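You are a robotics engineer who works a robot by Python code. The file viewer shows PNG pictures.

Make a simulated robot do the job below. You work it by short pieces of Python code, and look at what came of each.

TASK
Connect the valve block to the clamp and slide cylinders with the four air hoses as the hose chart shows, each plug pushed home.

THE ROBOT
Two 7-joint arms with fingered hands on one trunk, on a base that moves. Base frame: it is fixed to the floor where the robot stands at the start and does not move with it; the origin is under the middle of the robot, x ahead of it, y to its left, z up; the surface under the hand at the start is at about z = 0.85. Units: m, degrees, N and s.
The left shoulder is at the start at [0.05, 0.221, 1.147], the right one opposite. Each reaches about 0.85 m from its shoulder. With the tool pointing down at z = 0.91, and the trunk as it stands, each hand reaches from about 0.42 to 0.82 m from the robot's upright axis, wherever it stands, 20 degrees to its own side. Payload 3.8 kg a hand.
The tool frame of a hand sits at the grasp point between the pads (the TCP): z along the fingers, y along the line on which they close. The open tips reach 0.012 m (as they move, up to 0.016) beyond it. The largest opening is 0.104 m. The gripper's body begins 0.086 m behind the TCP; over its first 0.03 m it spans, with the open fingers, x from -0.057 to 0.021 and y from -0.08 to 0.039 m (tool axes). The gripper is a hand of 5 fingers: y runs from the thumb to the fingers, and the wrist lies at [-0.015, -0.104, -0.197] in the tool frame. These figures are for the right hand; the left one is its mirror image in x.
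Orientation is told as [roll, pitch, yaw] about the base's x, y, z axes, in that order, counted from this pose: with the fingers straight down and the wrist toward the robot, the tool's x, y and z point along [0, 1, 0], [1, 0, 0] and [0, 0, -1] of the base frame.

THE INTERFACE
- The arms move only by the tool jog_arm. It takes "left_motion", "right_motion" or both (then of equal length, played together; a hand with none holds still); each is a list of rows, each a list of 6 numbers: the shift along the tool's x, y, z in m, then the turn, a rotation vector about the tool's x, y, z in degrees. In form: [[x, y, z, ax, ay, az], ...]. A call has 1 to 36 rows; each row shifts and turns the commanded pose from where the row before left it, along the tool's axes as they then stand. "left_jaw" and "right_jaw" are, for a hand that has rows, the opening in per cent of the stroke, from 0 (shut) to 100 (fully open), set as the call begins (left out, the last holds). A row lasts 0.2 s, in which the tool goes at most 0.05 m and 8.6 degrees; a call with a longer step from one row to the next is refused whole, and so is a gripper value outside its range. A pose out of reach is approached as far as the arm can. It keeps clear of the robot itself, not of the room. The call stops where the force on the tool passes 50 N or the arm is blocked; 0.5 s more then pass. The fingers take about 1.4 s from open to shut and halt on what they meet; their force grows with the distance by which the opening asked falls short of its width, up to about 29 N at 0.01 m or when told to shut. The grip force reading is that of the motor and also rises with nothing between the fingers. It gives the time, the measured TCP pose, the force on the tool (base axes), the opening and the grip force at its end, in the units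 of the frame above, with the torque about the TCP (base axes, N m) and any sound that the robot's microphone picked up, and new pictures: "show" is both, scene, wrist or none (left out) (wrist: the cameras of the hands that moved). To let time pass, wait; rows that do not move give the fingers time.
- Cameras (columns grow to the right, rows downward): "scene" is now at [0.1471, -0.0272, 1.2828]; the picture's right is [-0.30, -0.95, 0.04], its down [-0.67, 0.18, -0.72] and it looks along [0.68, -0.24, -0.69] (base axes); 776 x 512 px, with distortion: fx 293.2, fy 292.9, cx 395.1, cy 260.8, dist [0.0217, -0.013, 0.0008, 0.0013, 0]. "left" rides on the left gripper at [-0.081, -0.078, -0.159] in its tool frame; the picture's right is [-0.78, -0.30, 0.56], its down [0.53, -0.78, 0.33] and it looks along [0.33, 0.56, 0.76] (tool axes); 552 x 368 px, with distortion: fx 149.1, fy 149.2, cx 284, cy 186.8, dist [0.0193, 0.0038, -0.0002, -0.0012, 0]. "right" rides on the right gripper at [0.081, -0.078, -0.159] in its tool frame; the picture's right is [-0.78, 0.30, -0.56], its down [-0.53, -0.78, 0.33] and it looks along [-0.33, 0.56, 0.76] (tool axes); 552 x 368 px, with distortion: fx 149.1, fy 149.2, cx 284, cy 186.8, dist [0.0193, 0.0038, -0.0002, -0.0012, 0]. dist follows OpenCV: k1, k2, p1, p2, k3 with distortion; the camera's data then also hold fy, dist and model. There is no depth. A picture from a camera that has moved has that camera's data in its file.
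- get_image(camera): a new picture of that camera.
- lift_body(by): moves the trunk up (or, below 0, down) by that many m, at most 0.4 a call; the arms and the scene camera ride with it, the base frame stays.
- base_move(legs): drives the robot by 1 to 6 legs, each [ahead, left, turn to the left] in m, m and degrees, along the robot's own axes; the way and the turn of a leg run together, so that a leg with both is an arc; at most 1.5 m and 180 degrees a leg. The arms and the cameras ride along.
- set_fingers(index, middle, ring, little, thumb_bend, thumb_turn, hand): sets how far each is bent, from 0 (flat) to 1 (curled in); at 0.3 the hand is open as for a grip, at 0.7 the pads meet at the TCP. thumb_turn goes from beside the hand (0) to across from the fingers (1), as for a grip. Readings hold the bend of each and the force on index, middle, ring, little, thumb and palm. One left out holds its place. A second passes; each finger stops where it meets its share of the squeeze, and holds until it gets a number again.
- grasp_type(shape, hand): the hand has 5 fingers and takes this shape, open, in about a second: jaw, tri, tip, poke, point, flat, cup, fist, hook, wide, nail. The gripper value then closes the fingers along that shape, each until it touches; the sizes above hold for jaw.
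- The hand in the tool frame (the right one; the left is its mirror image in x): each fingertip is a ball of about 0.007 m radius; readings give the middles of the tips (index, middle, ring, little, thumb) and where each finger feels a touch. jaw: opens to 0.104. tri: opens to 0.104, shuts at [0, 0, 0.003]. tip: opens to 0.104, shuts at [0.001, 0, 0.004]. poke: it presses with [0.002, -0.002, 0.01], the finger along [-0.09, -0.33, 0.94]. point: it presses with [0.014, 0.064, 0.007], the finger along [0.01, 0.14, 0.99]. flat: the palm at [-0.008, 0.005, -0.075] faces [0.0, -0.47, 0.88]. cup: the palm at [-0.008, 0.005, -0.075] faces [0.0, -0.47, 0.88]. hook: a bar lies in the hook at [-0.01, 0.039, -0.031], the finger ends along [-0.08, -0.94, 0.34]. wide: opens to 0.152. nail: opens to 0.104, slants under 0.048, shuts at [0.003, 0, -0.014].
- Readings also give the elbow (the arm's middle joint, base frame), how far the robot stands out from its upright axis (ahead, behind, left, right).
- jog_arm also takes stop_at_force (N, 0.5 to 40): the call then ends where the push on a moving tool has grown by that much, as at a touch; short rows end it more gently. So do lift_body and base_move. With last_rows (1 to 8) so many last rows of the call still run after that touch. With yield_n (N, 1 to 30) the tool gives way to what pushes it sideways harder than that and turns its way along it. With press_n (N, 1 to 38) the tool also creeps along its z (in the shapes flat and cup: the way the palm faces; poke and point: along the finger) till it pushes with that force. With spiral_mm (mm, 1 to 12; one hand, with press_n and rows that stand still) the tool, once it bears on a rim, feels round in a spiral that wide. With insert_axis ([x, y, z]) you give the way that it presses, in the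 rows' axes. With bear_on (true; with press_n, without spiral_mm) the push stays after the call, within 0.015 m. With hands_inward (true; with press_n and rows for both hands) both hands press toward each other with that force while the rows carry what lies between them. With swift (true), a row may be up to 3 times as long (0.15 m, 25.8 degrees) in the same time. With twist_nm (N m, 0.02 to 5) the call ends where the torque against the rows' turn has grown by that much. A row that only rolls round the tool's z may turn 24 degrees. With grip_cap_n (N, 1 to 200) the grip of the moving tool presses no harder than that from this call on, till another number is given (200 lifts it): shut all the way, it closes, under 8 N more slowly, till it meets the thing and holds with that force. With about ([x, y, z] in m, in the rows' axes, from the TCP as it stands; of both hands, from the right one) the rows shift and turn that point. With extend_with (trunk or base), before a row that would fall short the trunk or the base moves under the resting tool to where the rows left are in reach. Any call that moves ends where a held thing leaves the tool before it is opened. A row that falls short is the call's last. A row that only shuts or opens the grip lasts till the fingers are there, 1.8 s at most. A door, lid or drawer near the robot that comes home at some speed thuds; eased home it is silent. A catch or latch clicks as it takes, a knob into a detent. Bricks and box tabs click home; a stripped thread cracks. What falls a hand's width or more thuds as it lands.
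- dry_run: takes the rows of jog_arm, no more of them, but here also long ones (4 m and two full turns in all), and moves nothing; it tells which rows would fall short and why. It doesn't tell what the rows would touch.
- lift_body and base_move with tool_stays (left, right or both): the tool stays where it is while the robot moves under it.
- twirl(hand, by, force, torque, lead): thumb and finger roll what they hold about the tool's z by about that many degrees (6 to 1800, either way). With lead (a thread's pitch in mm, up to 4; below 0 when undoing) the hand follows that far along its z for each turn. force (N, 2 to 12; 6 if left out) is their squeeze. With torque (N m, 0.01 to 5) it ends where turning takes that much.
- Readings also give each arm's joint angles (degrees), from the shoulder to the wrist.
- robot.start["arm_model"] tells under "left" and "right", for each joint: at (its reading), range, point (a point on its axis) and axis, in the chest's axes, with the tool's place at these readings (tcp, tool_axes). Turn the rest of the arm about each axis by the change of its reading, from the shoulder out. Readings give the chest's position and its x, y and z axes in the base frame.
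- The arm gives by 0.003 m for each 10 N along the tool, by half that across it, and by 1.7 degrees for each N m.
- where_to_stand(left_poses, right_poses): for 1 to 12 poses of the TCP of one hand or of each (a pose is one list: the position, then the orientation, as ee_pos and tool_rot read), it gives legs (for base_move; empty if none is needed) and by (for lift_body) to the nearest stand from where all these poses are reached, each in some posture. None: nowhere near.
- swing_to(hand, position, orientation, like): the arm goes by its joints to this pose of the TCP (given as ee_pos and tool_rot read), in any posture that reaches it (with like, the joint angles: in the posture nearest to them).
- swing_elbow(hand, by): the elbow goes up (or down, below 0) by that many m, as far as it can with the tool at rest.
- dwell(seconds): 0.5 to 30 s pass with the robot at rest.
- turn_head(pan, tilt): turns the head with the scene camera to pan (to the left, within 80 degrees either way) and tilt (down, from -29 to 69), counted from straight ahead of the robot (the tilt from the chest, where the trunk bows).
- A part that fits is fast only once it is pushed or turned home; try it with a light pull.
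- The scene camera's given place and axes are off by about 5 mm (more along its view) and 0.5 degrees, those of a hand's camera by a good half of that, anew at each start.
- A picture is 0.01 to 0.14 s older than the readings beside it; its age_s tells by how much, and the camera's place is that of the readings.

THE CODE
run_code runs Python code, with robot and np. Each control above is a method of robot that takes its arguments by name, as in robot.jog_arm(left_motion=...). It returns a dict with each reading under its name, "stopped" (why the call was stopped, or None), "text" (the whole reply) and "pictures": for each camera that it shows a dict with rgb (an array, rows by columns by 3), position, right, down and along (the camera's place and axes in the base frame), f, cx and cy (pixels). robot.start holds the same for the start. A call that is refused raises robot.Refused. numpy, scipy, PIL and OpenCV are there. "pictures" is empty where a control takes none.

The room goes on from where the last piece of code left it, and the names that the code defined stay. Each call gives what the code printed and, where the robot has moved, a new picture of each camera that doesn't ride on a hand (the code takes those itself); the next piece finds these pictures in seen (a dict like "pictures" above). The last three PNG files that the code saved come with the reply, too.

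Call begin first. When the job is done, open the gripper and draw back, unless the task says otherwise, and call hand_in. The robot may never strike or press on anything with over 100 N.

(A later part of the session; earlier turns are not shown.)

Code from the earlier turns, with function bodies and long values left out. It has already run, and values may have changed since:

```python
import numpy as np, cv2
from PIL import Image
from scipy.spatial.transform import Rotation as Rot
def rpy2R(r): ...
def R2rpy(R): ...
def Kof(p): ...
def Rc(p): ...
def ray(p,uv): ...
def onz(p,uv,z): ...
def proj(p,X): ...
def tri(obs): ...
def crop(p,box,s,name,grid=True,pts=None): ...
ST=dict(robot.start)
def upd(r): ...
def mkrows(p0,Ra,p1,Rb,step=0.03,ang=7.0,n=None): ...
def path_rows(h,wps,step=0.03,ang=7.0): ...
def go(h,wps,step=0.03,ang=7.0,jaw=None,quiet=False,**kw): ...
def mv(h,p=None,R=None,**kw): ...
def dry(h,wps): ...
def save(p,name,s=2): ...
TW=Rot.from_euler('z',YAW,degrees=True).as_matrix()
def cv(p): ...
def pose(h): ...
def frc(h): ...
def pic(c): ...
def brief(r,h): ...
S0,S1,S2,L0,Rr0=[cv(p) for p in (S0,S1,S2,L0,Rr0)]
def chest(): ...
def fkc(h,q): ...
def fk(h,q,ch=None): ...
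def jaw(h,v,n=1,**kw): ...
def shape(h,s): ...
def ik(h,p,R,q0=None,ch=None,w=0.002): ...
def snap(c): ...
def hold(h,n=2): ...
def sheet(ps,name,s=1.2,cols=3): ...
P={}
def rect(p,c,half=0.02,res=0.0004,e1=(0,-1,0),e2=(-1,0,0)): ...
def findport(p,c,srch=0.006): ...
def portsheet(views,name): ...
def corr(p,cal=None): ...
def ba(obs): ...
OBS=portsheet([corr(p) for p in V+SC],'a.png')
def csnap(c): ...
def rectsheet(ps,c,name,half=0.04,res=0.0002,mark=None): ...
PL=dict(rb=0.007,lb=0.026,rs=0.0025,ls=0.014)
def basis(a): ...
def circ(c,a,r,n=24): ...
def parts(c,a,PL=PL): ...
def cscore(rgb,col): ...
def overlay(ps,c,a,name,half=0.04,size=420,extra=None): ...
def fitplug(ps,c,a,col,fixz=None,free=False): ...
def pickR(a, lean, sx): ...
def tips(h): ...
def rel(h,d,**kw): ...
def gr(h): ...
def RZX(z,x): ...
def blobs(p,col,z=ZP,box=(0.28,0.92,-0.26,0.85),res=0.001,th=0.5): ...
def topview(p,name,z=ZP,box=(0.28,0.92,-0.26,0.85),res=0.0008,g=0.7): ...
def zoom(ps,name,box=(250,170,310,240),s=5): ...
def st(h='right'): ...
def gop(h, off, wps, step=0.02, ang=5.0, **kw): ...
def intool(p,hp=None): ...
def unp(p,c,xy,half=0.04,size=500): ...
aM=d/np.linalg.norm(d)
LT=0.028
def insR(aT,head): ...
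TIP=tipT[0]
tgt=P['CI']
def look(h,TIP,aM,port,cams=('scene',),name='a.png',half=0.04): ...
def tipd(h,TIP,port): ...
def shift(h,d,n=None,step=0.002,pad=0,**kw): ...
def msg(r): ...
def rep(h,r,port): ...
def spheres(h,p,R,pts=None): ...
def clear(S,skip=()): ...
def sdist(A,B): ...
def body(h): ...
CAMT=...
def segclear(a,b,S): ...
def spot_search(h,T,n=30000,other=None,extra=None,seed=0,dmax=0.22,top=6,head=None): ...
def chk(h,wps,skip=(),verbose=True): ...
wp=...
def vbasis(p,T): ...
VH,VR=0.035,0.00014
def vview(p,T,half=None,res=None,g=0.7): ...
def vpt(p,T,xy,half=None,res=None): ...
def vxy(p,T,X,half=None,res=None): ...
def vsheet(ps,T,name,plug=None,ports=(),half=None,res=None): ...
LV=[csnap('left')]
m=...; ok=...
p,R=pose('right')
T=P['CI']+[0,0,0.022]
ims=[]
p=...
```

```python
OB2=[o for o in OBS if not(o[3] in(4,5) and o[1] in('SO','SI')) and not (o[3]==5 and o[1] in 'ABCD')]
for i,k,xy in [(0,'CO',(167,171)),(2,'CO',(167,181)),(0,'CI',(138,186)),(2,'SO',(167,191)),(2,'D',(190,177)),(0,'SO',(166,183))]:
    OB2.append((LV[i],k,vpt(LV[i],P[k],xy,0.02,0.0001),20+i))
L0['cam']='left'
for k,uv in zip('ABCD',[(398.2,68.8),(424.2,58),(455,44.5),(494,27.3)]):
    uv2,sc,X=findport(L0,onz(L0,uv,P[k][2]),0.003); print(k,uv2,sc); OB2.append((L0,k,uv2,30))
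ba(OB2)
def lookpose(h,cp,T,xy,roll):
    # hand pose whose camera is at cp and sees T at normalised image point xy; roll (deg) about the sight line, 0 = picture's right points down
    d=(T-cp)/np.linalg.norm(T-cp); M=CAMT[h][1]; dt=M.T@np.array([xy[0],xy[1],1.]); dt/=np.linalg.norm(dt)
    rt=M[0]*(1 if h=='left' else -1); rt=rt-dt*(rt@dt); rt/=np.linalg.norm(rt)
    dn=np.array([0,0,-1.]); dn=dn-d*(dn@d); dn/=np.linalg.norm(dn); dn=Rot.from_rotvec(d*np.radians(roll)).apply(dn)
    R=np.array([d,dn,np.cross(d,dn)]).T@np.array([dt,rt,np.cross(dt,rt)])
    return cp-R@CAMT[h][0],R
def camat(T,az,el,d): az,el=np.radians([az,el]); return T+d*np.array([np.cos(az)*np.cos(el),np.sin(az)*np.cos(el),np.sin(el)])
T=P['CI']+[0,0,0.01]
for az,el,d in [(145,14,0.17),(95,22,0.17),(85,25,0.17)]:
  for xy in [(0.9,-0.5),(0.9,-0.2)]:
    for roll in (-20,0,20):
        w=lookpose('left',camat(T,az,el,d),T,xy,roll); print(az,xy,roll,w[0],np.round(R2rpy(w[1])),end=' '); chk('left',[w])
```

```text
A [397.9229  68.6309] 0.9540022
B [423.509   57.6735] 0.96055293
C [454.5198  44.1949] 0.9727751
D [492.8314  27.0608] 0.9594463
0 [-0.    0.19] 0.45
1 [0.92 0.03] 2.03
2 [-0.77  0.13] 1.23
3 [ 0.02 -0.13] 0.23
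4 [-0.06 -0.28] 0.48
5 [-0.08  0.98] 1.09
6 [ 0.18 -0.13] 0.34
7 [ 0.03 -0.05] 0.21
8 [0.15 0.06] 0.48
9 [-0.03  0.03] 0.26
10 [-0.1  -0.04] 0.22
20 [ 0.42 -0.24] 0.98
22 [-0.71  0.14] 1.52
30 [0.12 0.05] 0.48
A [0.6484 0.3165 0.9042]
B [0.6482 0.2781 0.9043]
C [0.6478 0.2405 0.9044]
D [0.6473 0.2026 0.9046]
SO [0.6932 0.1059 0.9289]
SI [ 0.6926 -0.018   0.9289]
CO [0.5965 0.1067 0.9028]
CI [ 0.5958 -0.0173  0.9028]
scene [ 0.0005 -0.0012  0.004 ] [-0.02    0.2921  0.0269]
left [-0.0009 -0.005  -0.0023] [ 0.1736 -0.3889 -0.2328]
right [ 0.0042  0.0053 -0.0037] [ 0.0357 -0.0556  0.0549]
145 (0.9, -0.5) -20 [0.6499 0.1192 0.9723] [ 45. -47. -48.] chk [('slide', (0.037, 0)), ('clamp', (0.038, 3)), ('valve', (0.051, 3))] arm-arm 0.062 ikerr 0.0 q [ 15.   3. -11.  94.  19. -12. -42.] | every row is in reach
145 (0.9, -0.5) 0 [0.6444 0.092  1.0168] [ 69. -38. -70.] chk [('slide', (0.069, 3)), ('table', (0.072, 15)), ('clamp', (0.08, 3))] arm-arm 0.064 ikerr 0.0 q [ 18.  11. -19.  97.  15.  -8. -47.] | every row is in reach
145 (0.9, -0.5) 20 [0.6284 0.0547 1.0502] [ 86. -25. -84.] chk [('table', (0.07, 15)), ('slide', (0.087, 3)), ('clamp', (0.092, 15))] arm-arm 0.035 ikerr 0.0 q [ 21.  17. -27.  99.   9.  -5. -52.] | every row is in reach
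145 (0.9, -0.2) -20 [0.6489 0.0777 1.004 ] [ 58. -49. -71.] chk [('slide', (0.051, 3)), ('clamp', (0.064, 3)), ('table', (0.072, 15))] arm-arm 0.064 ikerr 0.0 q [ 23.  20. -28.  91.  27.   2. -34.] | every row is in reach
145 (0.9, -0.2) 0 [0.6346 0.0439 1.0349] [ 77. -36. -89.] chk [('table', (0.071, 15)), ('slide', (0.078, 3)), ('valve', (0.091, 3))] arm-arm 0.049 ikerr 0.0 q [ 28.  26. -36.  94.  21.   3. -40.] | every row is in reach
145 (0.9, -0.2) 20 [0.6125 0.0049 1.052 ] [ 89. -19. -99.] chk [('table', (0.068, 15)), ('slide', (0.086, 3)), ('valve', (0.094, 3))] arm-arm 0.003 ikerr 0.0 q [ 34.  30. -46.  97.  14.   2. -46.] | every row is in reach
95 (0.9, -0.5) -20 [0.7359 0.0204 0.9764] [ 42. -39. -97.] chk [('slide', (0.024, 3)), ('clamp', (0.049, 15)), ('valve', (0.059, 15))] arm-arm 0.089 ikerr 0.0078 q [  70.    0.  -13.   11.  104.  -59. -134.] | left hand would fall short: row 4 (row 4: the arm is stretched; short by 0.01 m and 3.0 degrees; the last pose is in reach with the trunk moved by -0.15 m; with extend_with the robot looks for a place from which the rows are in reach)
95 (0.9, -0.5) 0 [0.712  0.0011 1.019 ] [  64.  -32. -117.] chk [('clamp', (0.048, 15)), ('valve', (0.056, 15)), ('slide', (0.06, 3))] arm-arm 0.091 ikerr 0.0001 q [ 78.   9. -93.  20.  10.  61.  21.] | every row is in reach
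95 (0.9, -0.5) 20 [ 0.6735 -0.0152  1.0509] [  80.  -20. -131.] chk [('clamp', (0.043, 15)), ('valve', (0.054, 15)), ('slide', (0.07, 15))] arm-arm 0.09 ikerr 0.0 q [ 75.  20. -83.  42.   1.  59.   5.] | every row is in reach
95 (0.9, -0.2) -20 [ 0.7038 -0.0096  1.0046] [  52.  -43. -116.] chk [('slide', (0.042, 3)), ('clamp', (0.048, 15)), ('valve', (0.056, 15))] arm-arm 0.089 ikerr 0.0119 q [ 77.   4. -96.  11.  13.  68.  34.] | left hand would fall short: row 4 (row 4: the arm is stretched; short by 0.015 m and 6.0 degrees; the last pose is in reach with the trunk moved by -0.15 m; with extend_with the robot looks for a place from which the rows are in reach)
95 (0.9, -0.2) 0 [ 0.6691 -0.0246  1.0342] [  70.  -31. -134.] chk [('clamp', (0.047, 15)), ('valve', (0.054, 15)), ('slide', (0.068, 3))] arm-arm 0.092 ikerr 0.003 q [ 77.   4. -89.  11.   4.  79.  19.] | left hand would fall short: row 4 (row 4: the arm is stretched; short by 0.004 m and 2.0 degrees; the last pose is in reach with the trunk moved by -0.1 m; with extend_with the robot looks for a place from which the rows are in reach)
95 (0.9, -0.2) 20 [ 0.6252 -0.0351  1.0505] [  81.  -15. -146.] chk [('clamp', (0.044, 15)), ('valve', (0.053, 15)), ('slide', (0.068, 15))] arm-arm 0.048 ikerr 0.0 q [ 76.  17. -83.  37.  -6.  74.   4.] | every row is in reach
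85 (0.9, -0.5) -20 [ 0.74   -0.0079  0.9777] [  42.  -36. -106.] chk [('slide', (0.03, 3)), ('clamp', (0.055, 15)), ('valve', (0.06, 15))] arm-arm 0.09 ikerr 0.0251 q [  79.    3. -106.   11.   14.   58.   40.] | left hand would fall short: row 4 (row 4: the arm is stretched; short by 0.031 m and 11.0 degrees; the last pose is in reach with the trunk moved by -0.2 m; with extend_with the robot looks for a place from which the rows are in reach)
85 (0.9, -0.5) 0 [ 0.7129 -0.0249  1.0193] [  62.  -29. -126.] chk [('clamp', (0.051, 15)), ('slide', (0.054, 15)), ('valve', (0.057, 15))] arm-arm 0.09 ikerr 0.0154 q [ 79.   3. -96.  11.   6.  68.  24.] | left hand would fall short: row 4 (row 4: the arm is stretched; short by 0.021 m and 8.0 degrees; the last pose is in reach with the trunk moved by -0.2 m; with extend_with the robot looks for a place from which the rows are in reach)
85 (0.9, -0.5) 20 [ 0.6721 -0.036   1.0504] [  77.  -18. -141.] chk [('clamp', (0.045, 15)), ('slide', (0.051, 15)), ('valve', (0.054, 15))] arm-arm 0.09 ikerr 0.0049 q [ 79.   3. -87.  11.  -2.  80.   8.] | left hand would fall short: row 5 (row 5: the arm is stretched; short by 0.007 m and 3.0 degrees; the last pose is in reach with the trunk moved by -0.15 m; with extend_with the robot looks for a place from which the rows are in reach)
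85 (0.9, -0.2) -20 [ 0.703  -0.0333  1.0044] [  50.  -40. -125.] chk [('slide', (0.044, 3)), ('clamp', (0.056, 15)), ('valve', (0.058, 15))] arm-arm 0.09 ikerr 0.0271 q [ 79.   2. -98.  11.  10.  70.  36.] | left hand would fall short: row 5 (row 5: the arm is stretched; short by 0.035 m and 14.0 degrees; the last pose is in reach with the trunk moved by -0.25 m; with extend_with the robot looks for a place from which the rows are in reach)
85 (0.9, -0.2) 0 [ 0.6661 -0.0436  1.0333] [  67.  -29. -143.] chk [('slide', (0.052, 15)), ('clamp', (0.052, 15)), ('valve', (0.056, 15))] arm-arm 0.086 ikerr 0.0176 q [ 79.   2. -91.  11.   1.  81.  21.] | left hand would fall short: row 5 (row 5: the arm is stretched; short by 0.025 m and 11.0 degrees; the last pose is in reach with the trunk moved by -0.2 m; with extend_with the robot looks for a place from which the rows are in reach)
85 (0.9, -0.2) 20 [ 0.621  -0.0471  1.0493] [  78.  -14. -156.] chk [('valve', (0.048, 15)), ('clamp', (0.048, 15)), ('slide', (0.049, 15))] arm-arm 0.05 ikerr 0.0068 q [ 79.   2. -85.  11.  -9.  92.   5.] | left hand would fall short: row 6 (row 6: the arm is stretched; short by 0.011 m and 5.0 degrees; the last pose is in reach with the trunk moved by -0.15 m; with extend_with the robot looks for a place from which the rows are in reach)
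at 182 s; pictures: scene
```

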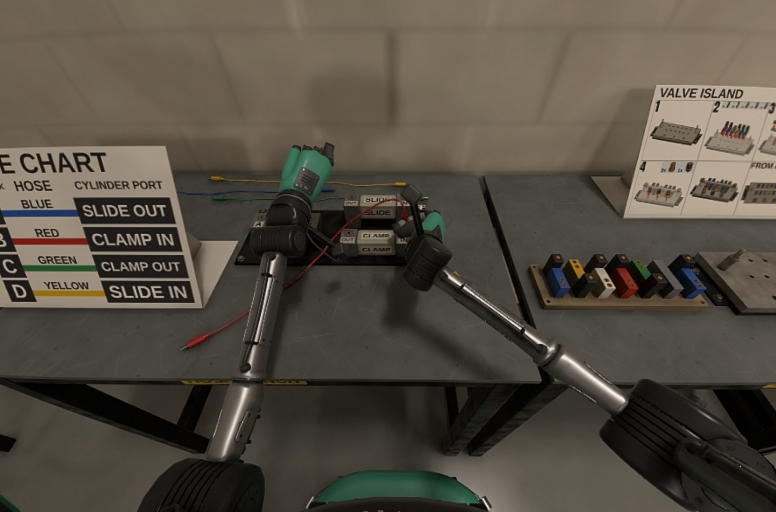

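```python
SA=lookpose('left',camat(T,145,14,0.17),T,(0.9,-0.5),0)
SB=lookpose('left',camat(T,97,25,0.17),T,(0.9,-0.5),8)
def spot(h,w,lift=0.0):
    go(h,[w],quiet=True); hold(h); return csnap(h)
mv('left',pose('left')[0]+[0,0,0.02],quiet=True)
LV2=[spot('left',SB),spot('left',SA)]
p,R=pose('right'); TV=P['CI']+[0,0,0.024]
vsheet(LV2,TV,'a.png',(p+R@(TIP-aM*LT),R@aM),[P['CI']],res=0.0001)
```

```text
at 188 s; pictures: scene, a.png
```

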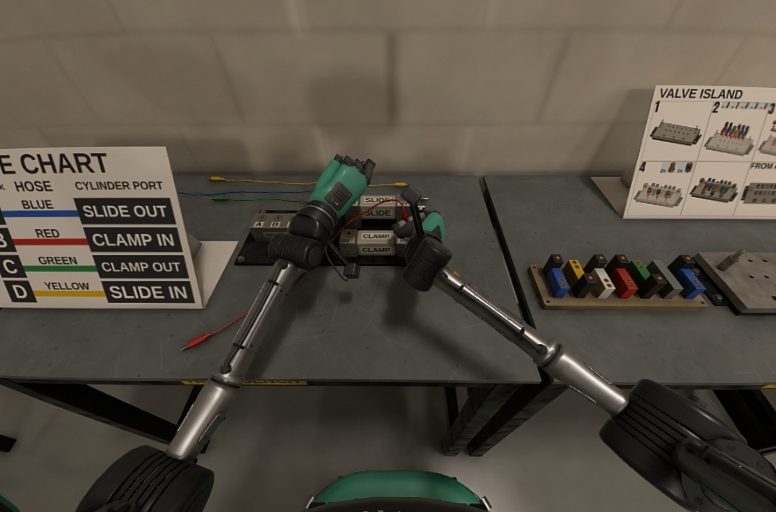

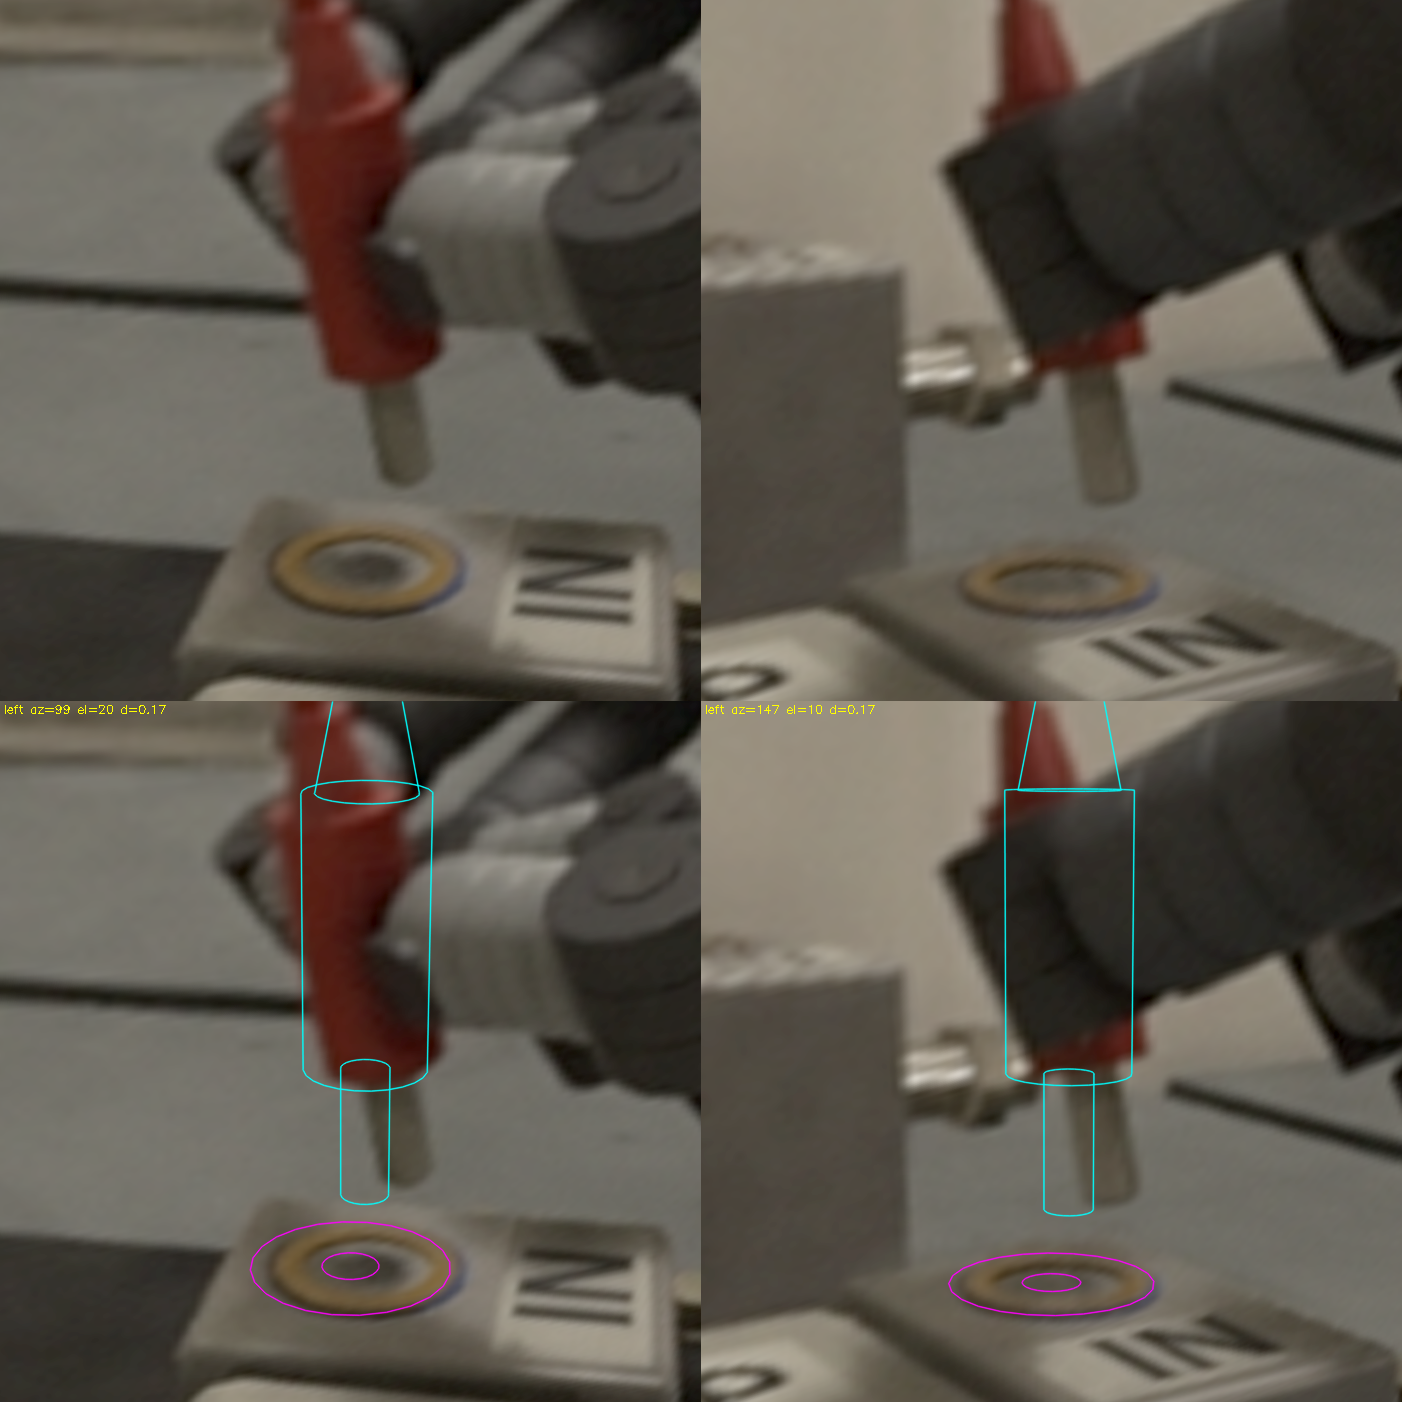

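```python
PL['rs']=0.0029
def anchor(p,T,port,xy,half=None,res=None):
    d=ray(p,vpt(p,T,xy,half,res)); v=port-p['position']; q=dict(p); q['position']=p['position']+(v-d*(v@d)); return q
def meas(views,T,port,picks,half=None,res=0.0001):
    A=[anchor(p,T,port,k[0],half,res) for p,k in zip(views,picks)]
    t,e1=tri([(a_,vpt(p,T,k[1],half,res)) for a_,p,k in zip(A,views,picks)])
    b,e2=tri([(a_,vpt(p,T,k[2],half,res)) for a_,p,k in zip(A,views,picks)])
    ax=(t-b)/np.linalg.norm(t-b); print('tip-port',np.round((t-port)*1000,1),'axis',ax,'tilt',np.degrees(np.arccos(-ax[2])).round(1),'len',np.linalg.norm(t-b).round(4),e1,e2)
    return t,ax
t,ax=meas(LV2,TV,P['CI'],[[(368,568),(405,472),(336,104)],[(359,582),(409,495),(344,105)]])
p,R=pose('right'); TIP=R.T@(t-p); aM=R.T@ax; print(TIP,aM,np.degrees(np.arcsin(aM[2])))
Ri=insR(aM,40); print(R2rpy(Ri)); print(list(clear(spheres('right',P['CI']-[0,0,0.014]-Ri@TIP,Ri)).items())[:4])
r=gop('right',TIP,[(P['CI']+[0,0,0.005],Ri)],ang=2); hold('right',3)
def watch(h,cams,port,name='a.png',dz=0.02,old=()):
    W=list(old)+[csnap(c) for c in cams]; p,R=pose(h); print('model tip-port',tipd(h,TIP,port),'axis',R@aM)
    vsheet(W,port+[0,0,dz],name,(p+R@(TIP-aM*LT),R@aM),[port],res=0.0001); return W
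W=watch('right',['left'],P['CI'],dz=0.024)
```

```text
tip-port [-3.3 -3.9  9.4] axis [-0.1679 -0.0851 -0.9821] tilt 10.8 len 0.0399 [array([ 0.1, -0. ]), array([-0.1, -0. ])] [array([0.5, 0. ]), array([-0.4, -0.1])]
[-0.0199  0.0006 -0.0009] [-0.9449  0.0496  0.3236] 18.88134040831903
[ 71.0945   2.8421 -50.9729]
[('clamp', (-0.003, 0)), ('rod1', (-0.003, 7)), ('plate', (0.012, 7)), ('table', (0.02, 7))]
t=189.5 stop=None right: p=[ 0.6019 -0.0133  0.9254] rpy=[ 71.1   2.8 -50.8] F=[-0.5 -0.9 -1.3] open=0.006 g=10.0 ff=[8.3, 0.0, 0.1, 0.0, 8.5, 0.1] q=[27.9, 18.6, -50.8, 93.7, -33.7, -52.0, 149.8]
model tip-port [ 0.1 -0.1  3.8] axis [ 0.0005 -0.0005 -1.    ]
at 190 s; pictures: scene, a.png
```

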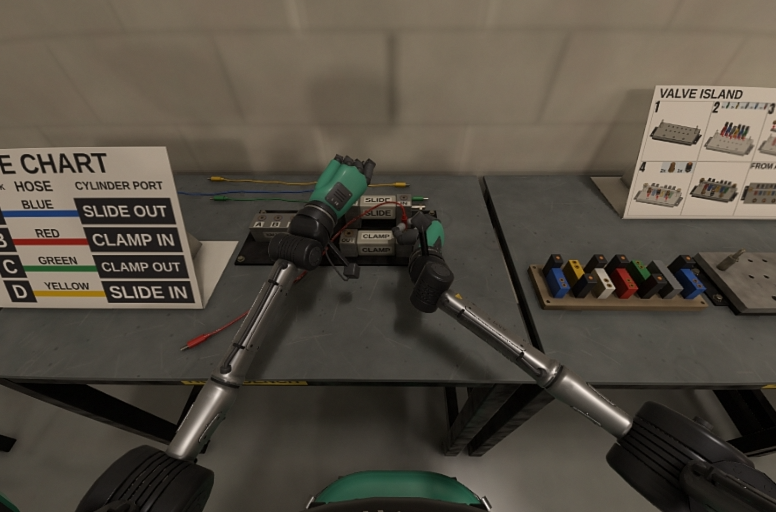

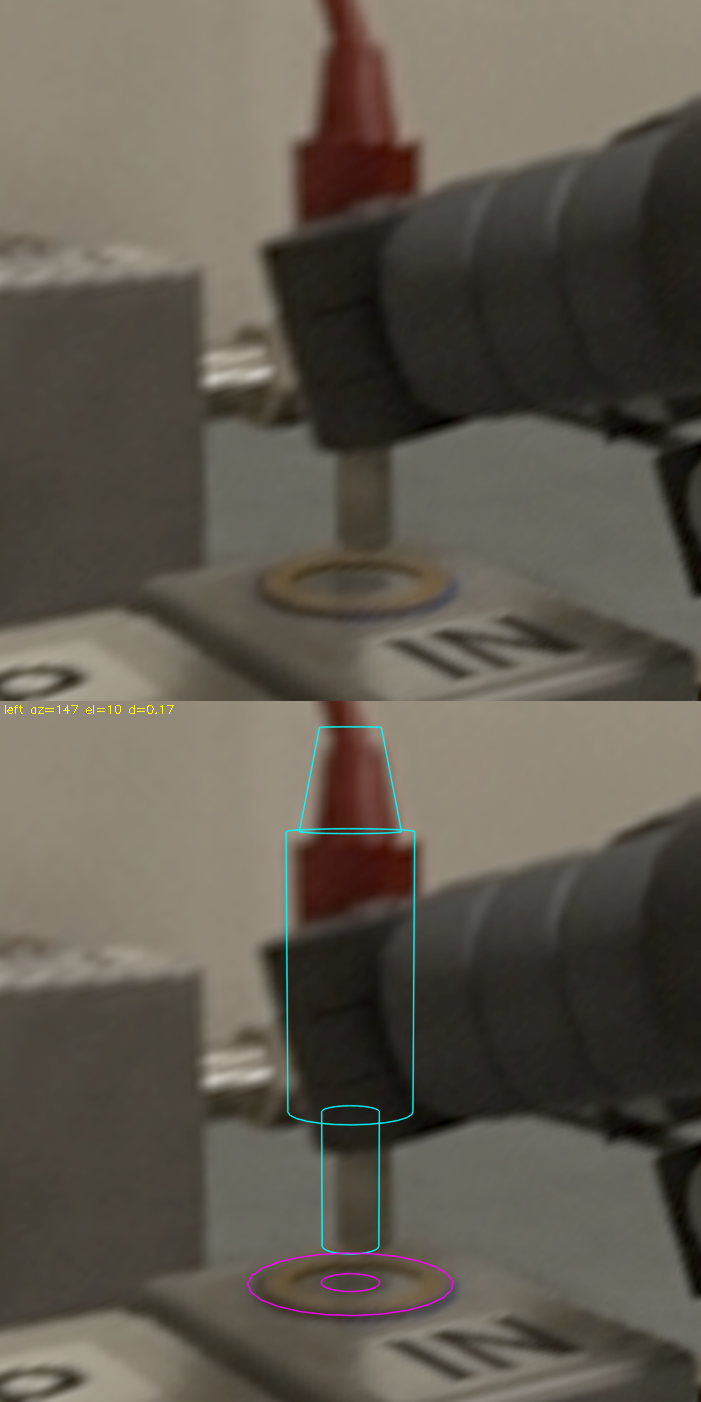

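```python
tgt=P['CI']
r=shift('right',[0.0003,0.0004,0],pad=1)
r=shift('right',[0,0,-0.012],step=0.0007,stop_at_force=2.5); rep('right',r,tgt)
r=hold('right',4); rep('right',r,tgt); st()
W=watch('right',['left'],P['CI'],dz=0.02)
```

```text
193.9 tip [ 1.1  0.3 -1.5] F [ 1.3 -1.2  2.4] open 0.006 ff [13.1, 0.0, 0.1, 0.1, 11.8, 0.1] stopped in row 13 (right hand): the force on the tool changed by as much as was asked; the commanded pose now lies on the row's line, as far along as the tool got
195.1 tip [ 0.9  0.5 -1.3] F [ 0.9 -0.6  1. ] open 0.0053 ff [11.1, 0.0, 0.1, 0.1, 8.9, 0.0] 
195.1 None 0.0053 13.3 [11.1, 0.0, 0.1, 0.1, 8.9, 0.0] [[0.0004, 0.0058, -0.0084], None, None, None, [0.0004, -0.0069, -0.0081]]
model tip-port [ 0.9  0.5 -1.3] axis [ 0.0005 -0.0005 -1.    ]
at 195 s; pictures: scene, a.png
```

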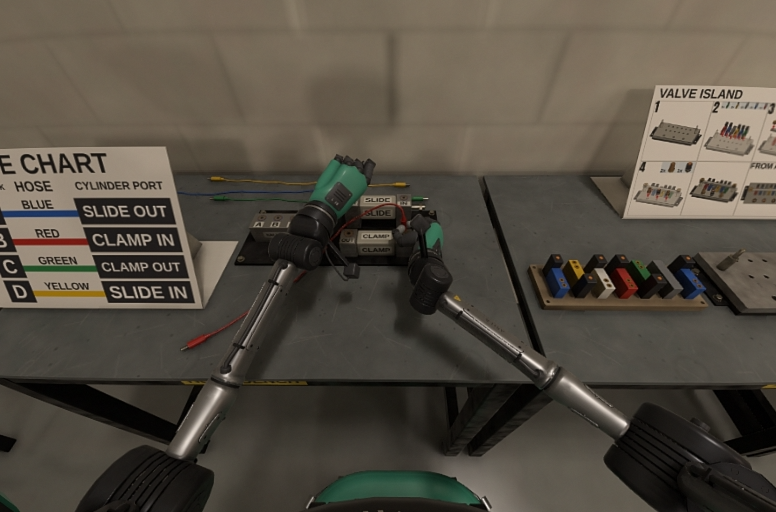

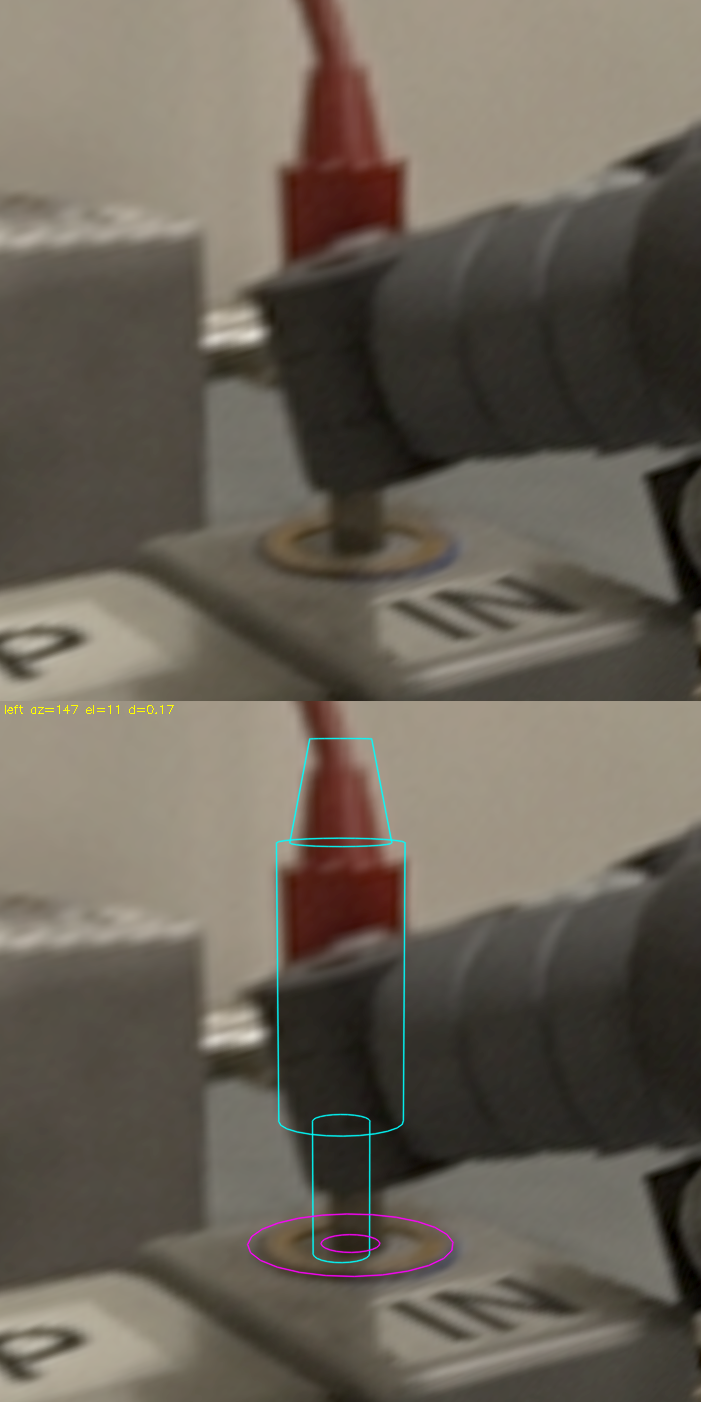

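```python
WA=W[0]; WB=spot('left',SB)
W=watch('right',[],P['CI'],dz=0.02,old=[WB,WA])
```

```text
model tip-port [-0.5  1.  -1.8] axis [ 0.0003 -0.003  -1.    ]
at 198 s; pictures: scene, a.png
```

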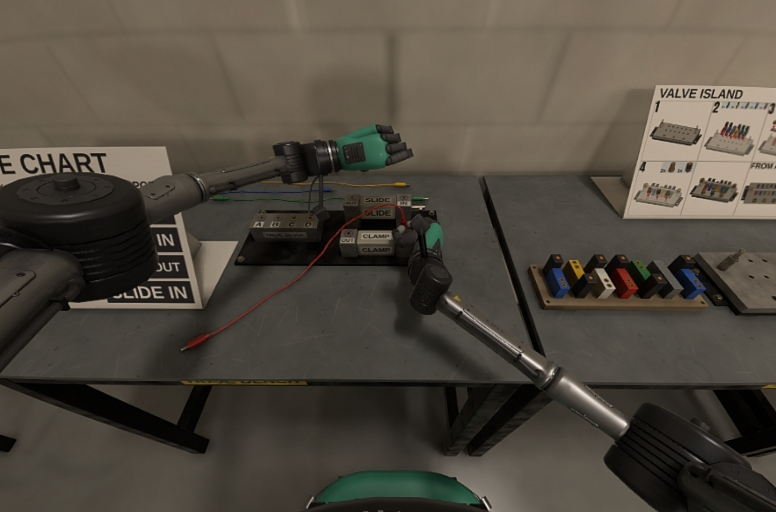

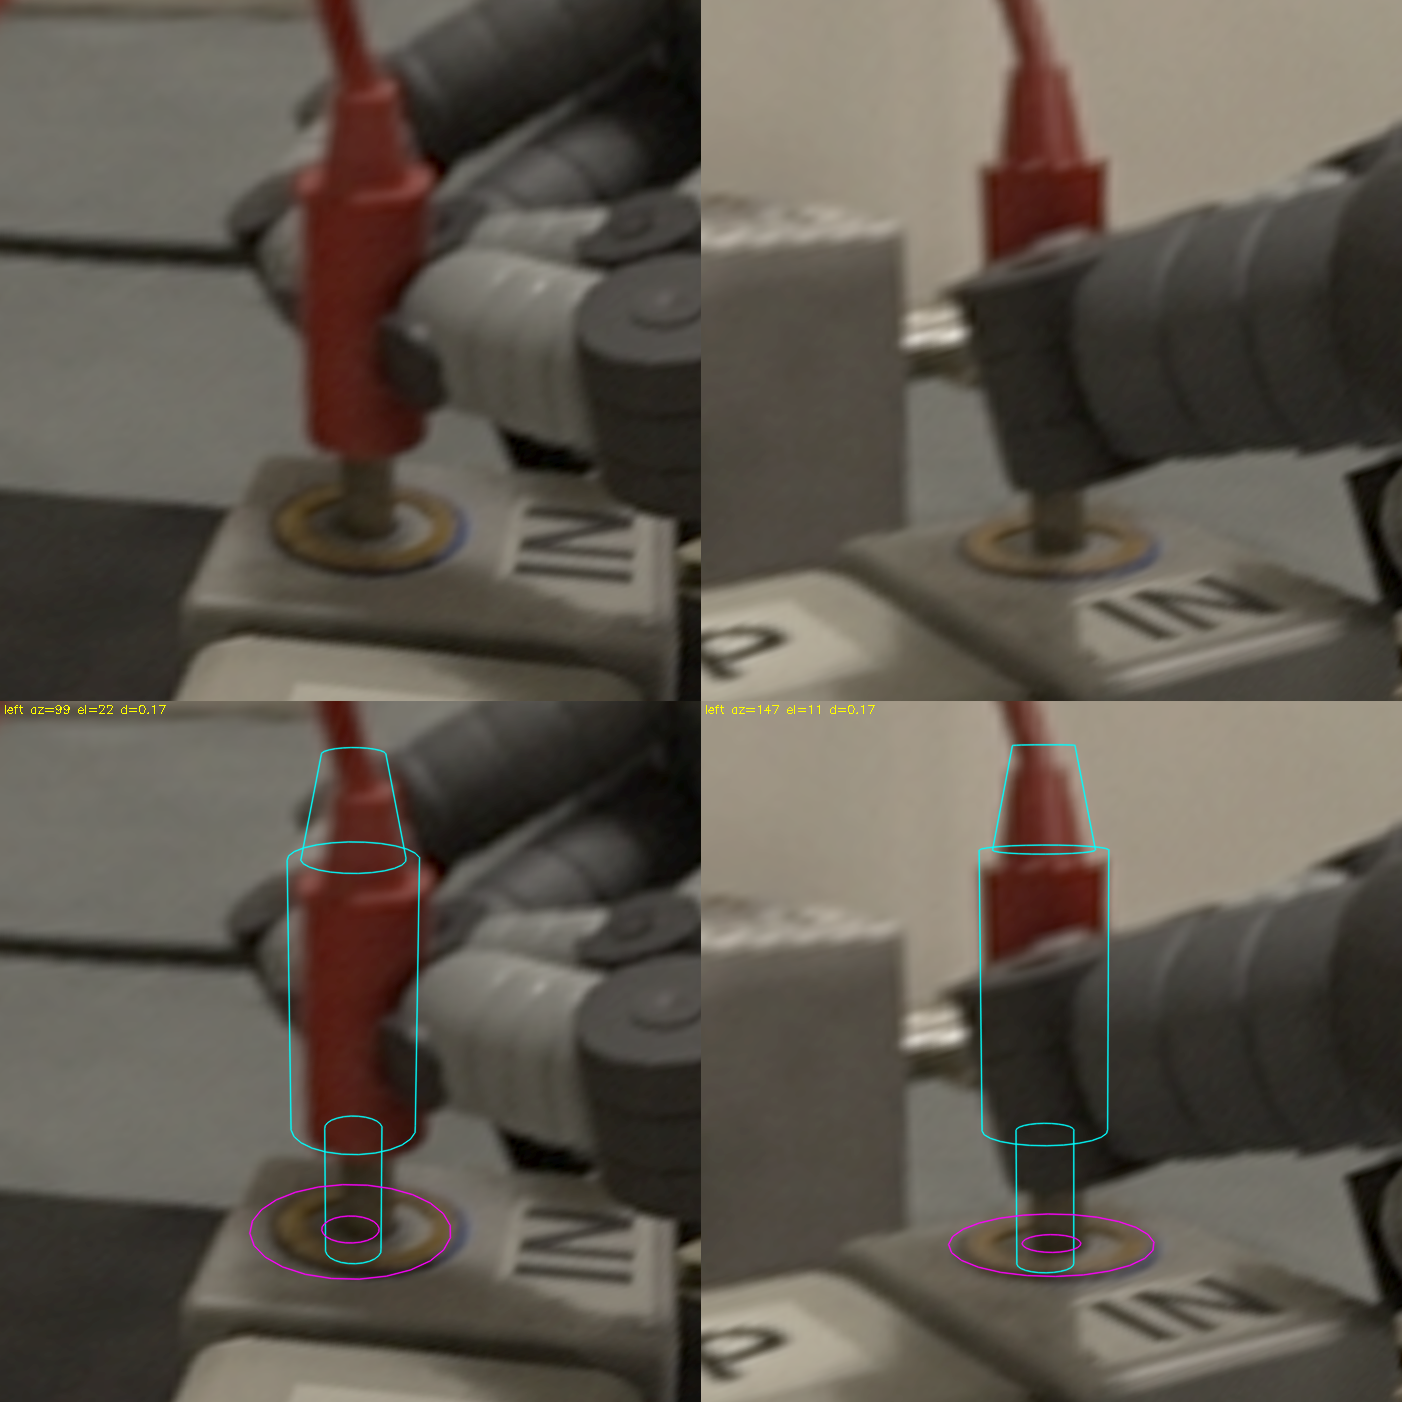

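```python
print(list(clear(body('left')).items())[:3])
r=shift('right',[0.0001,-0.0009,0],pad=3); rep('right',r,tgt)
r=shift('right',[0,0,-0.008],step=0.0007,stop_at_force=6); rep('right',r,tgt)
r=hold('right',4); rep('right',r,tgt); st()
W=watch('right',['left'],P['CI'],dz=0.02)
```

```text
[('clamp', (0.055, 15)), ('valve', (0.067, 15)), ('slide', (0.079, 3))]
198.8 tip [-1.7 -0.7 -1.6] F [0.9 0.  0. ] open 0.0054 ff [10.0, 0.0, 0.1, 0.1, 9.3, 0.0] 
201.6 tip [-0.4 -1.3 -7.8] F [ 3.6 -1.5  3. ] open 0.0051 ff [22.7, 0.0, 0.1, 0.1, 20.2, 0.1] 
202.5 tip [-0.4 -1.3 -7.8] F [ 2.7 -1.6  3.4] open 0.0051 ff [22.6, 0.0, 0.1, 0.1, 20.3, 0.0] 
202.5 None 0.0051 21.7 [22.6, 0.0, 0.1, 0.1, 20.3, 0.0] [[-0.0008, 0.0033, -0.0082], None, None, None, [0.0, -0.0085, -0.0076]]
model tip-port [-0.4 -1.3 -7.8] axis [ 0.003  -0.0008 -1.    ]
at 203 s; pictures: scene, a.png
```

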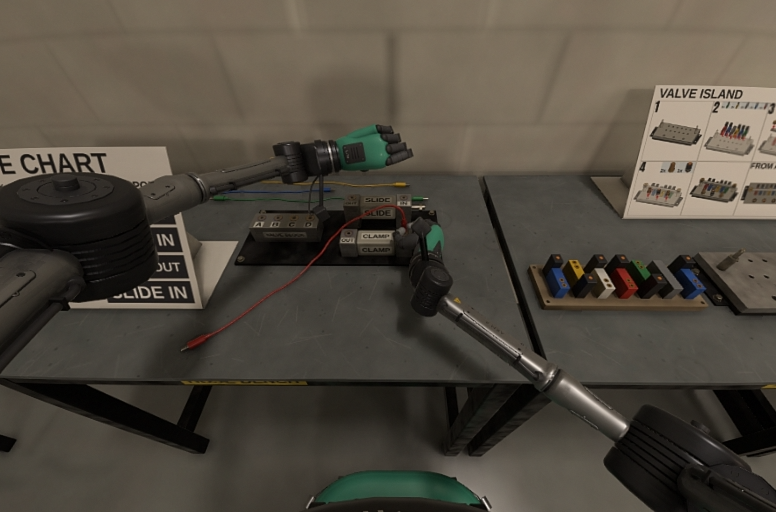

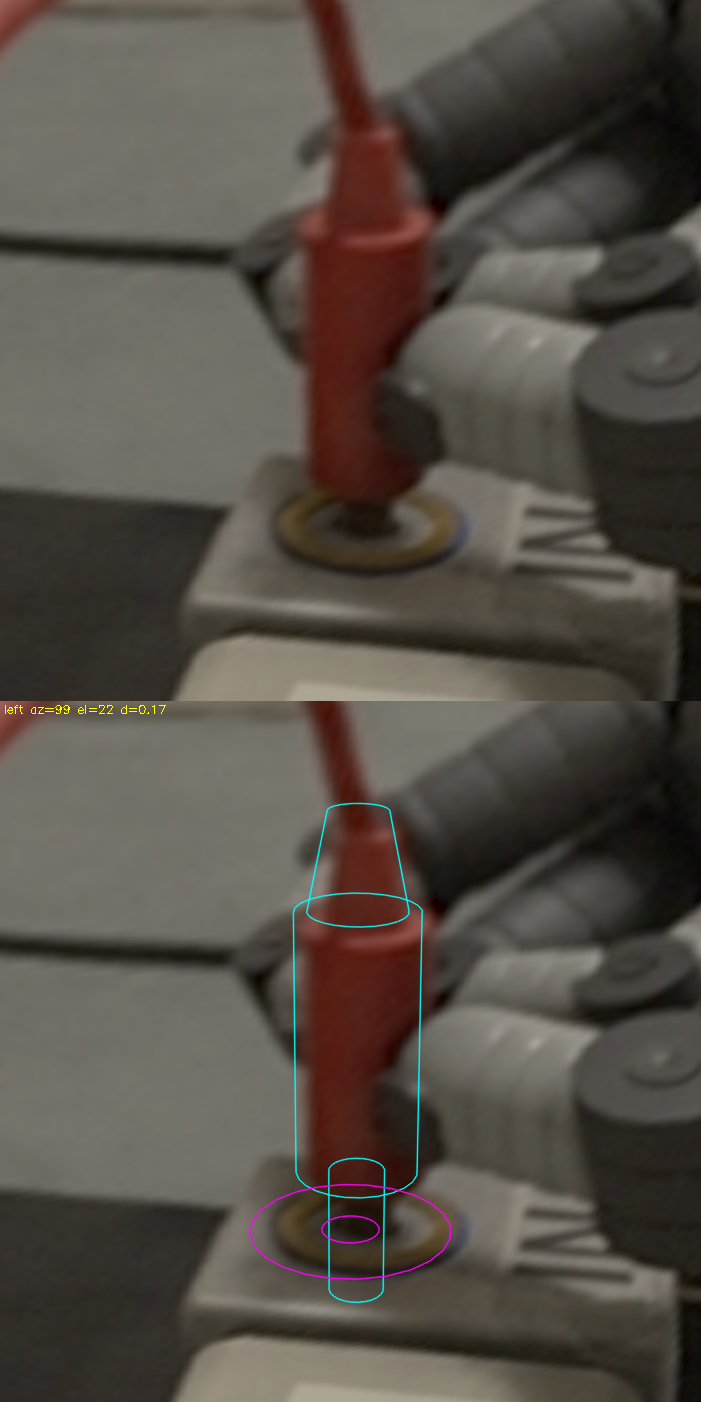

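```python
r=shift('right',[0.0008,-0.0005,0],pad=3); rep('right',r,tgt)
r=shift('right',[0,0,-0.004],step=0.0006,stop_at_force=10,pad=3); rep('right',r,tgt)
W1=csnap('left')
if not r['stopped']:
    r=shift('right',[0,0,-0.004],step=0.0006,stop_at_force=10,pad=3); rep('right',r,tgt)
r=hold('right',4); rep('right',r,tgt); st()
W=watch('right',['left'],P['CI'],dz=0.02,old=[W1])
```

```text
203.4 tip [-0.3 -1.4 -7.9] F [ 2.4 -1.6  3.4] open 0.0051 ff [22.5, 0.0, 0.1, 0.0, 20.4, 0.0] 
205.6 tip [ 1.2 -1.6 -9.9] F [ 1.6 -2.6  6.7] open 0.0052 ff [21.8, 0.0, 0.0, 0.0, 20.0, 0.1] 
207.8 tip [ 0.6 -1.3 -9.7] F [-0.1 -2.2 11.3] open 0.0051 ff [23.0, 0.1, 0.0, 0.0, 21.0, 0.0] 
208.7 tip [ 0.5 -1.3 -9.7] F [ 0.1 -2.7 11. ] open 0.0051 ff [23.0, 0.1, 0.0, 0.1, 21.2, 0.0] 
208.7 None 0.0051 21.8 [23.0, 0.1, 0.0, 0.1, 21.2, 0.0] [[0.0002, 0.0042, -0.0077], None, None, None, [0.0002, -0.0083, -0.0065]]
model tip-port [ 0.5 -1.3 -9.7] axis [ 0.0068  0.0001 -1.    ]
at 209 s; pictures: scene, a.png
```

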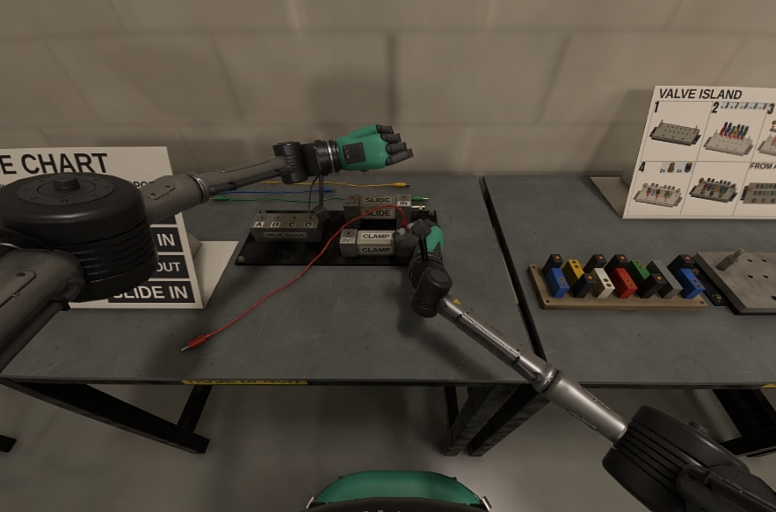

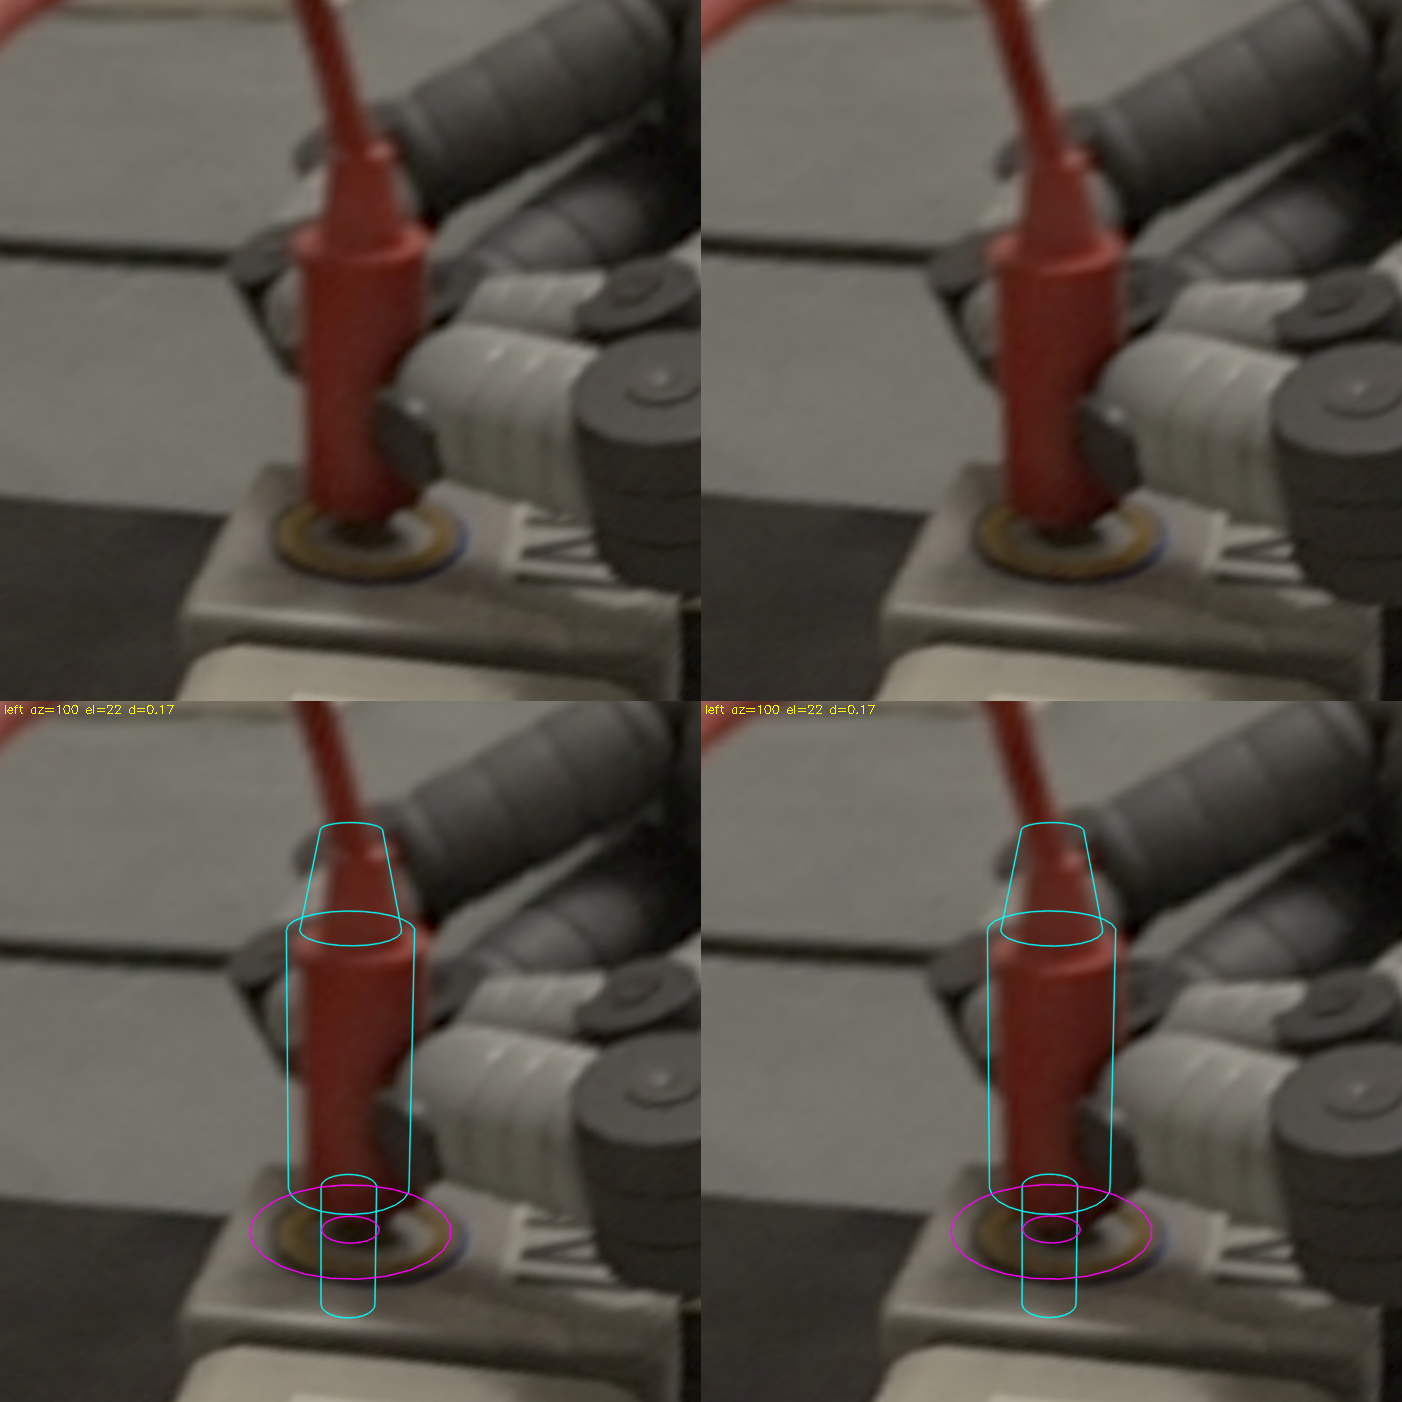

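```python
def cop(h):
    F=frc(h); M=TW.T@np.array(ST[h+'_moment']); p,R=pose(h); return p+np.cross(F,M)/(F@F)
print(cop('right')-tgt,ST['right_moment'])
r=shift('right',[0,-0.0004,0],pad=2); rep('right',r,tgt)
Ws=[]
for i in range(4):
    r=shift('right',[0,0,-0.002],step=0.0005,pad=3); rep('right',r,tgt); print('   cop',cop('right')-tgt); Ws.append(csnap('left'))
    if frc('right')[2]>19 or r['stopped'] or 'click' in r['text']: break
W=watch('right',[],P['CI'],dz=0.02,old=[Ws[0],Ws[-1]])
```

```text
[-0.0012 -0.0022  0.008 ] [-0.01, 0.1, 0.02]
209.4 tip [ 0.5 -1.2 -9.8] F [ 0.3 -2.7 11.3] open 0.0051 ff [22.9, 0.1, 0.0, 0.0, 21.2, 0.0] 
210.9 tip [  1.1  -1.7 -12.5] F [ 0.3 -2.3 13.6] open 0.0051 ff [23.3, 0.0, 1.2, 0.1, 21.1, 0.0] 
   cop [ 0.0008 -0.0062  0.004 ]
212.4 tip [  0.5   0.1 -11.7] F [ 0.2 -2.8 16.7] open 0.0051 ff [23.5, 0.0, 3.8, 0.0, 20.7, 0.0] 
   cop [-0.0025 -0.0087  0.0052]
213.9 tip [  0.4  -1.2 -13.4] F [ 0.8 -2.9 18.6] open 0.0052 ff [24.2, 0.1, 8.7, 0.0, 19.9, 0.1] 
   cop [-0.0062 -0.0198  0.001 ]
215.4 tip [  0.3  -1.1 -13.8] F [ 0.6 -3.9 21.9] open 0.0053 ff [24.5, 0.0, 12.1, 0.1, 19.9, 0.0] 
   cop [-0.0095 -0.0205  0.0002]
model tip-port [  0.3  -1.1 -13.8] axis [ 0.0066 -0.0136 -0.9999]
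at 215 s; pictures: scene, a.png
```

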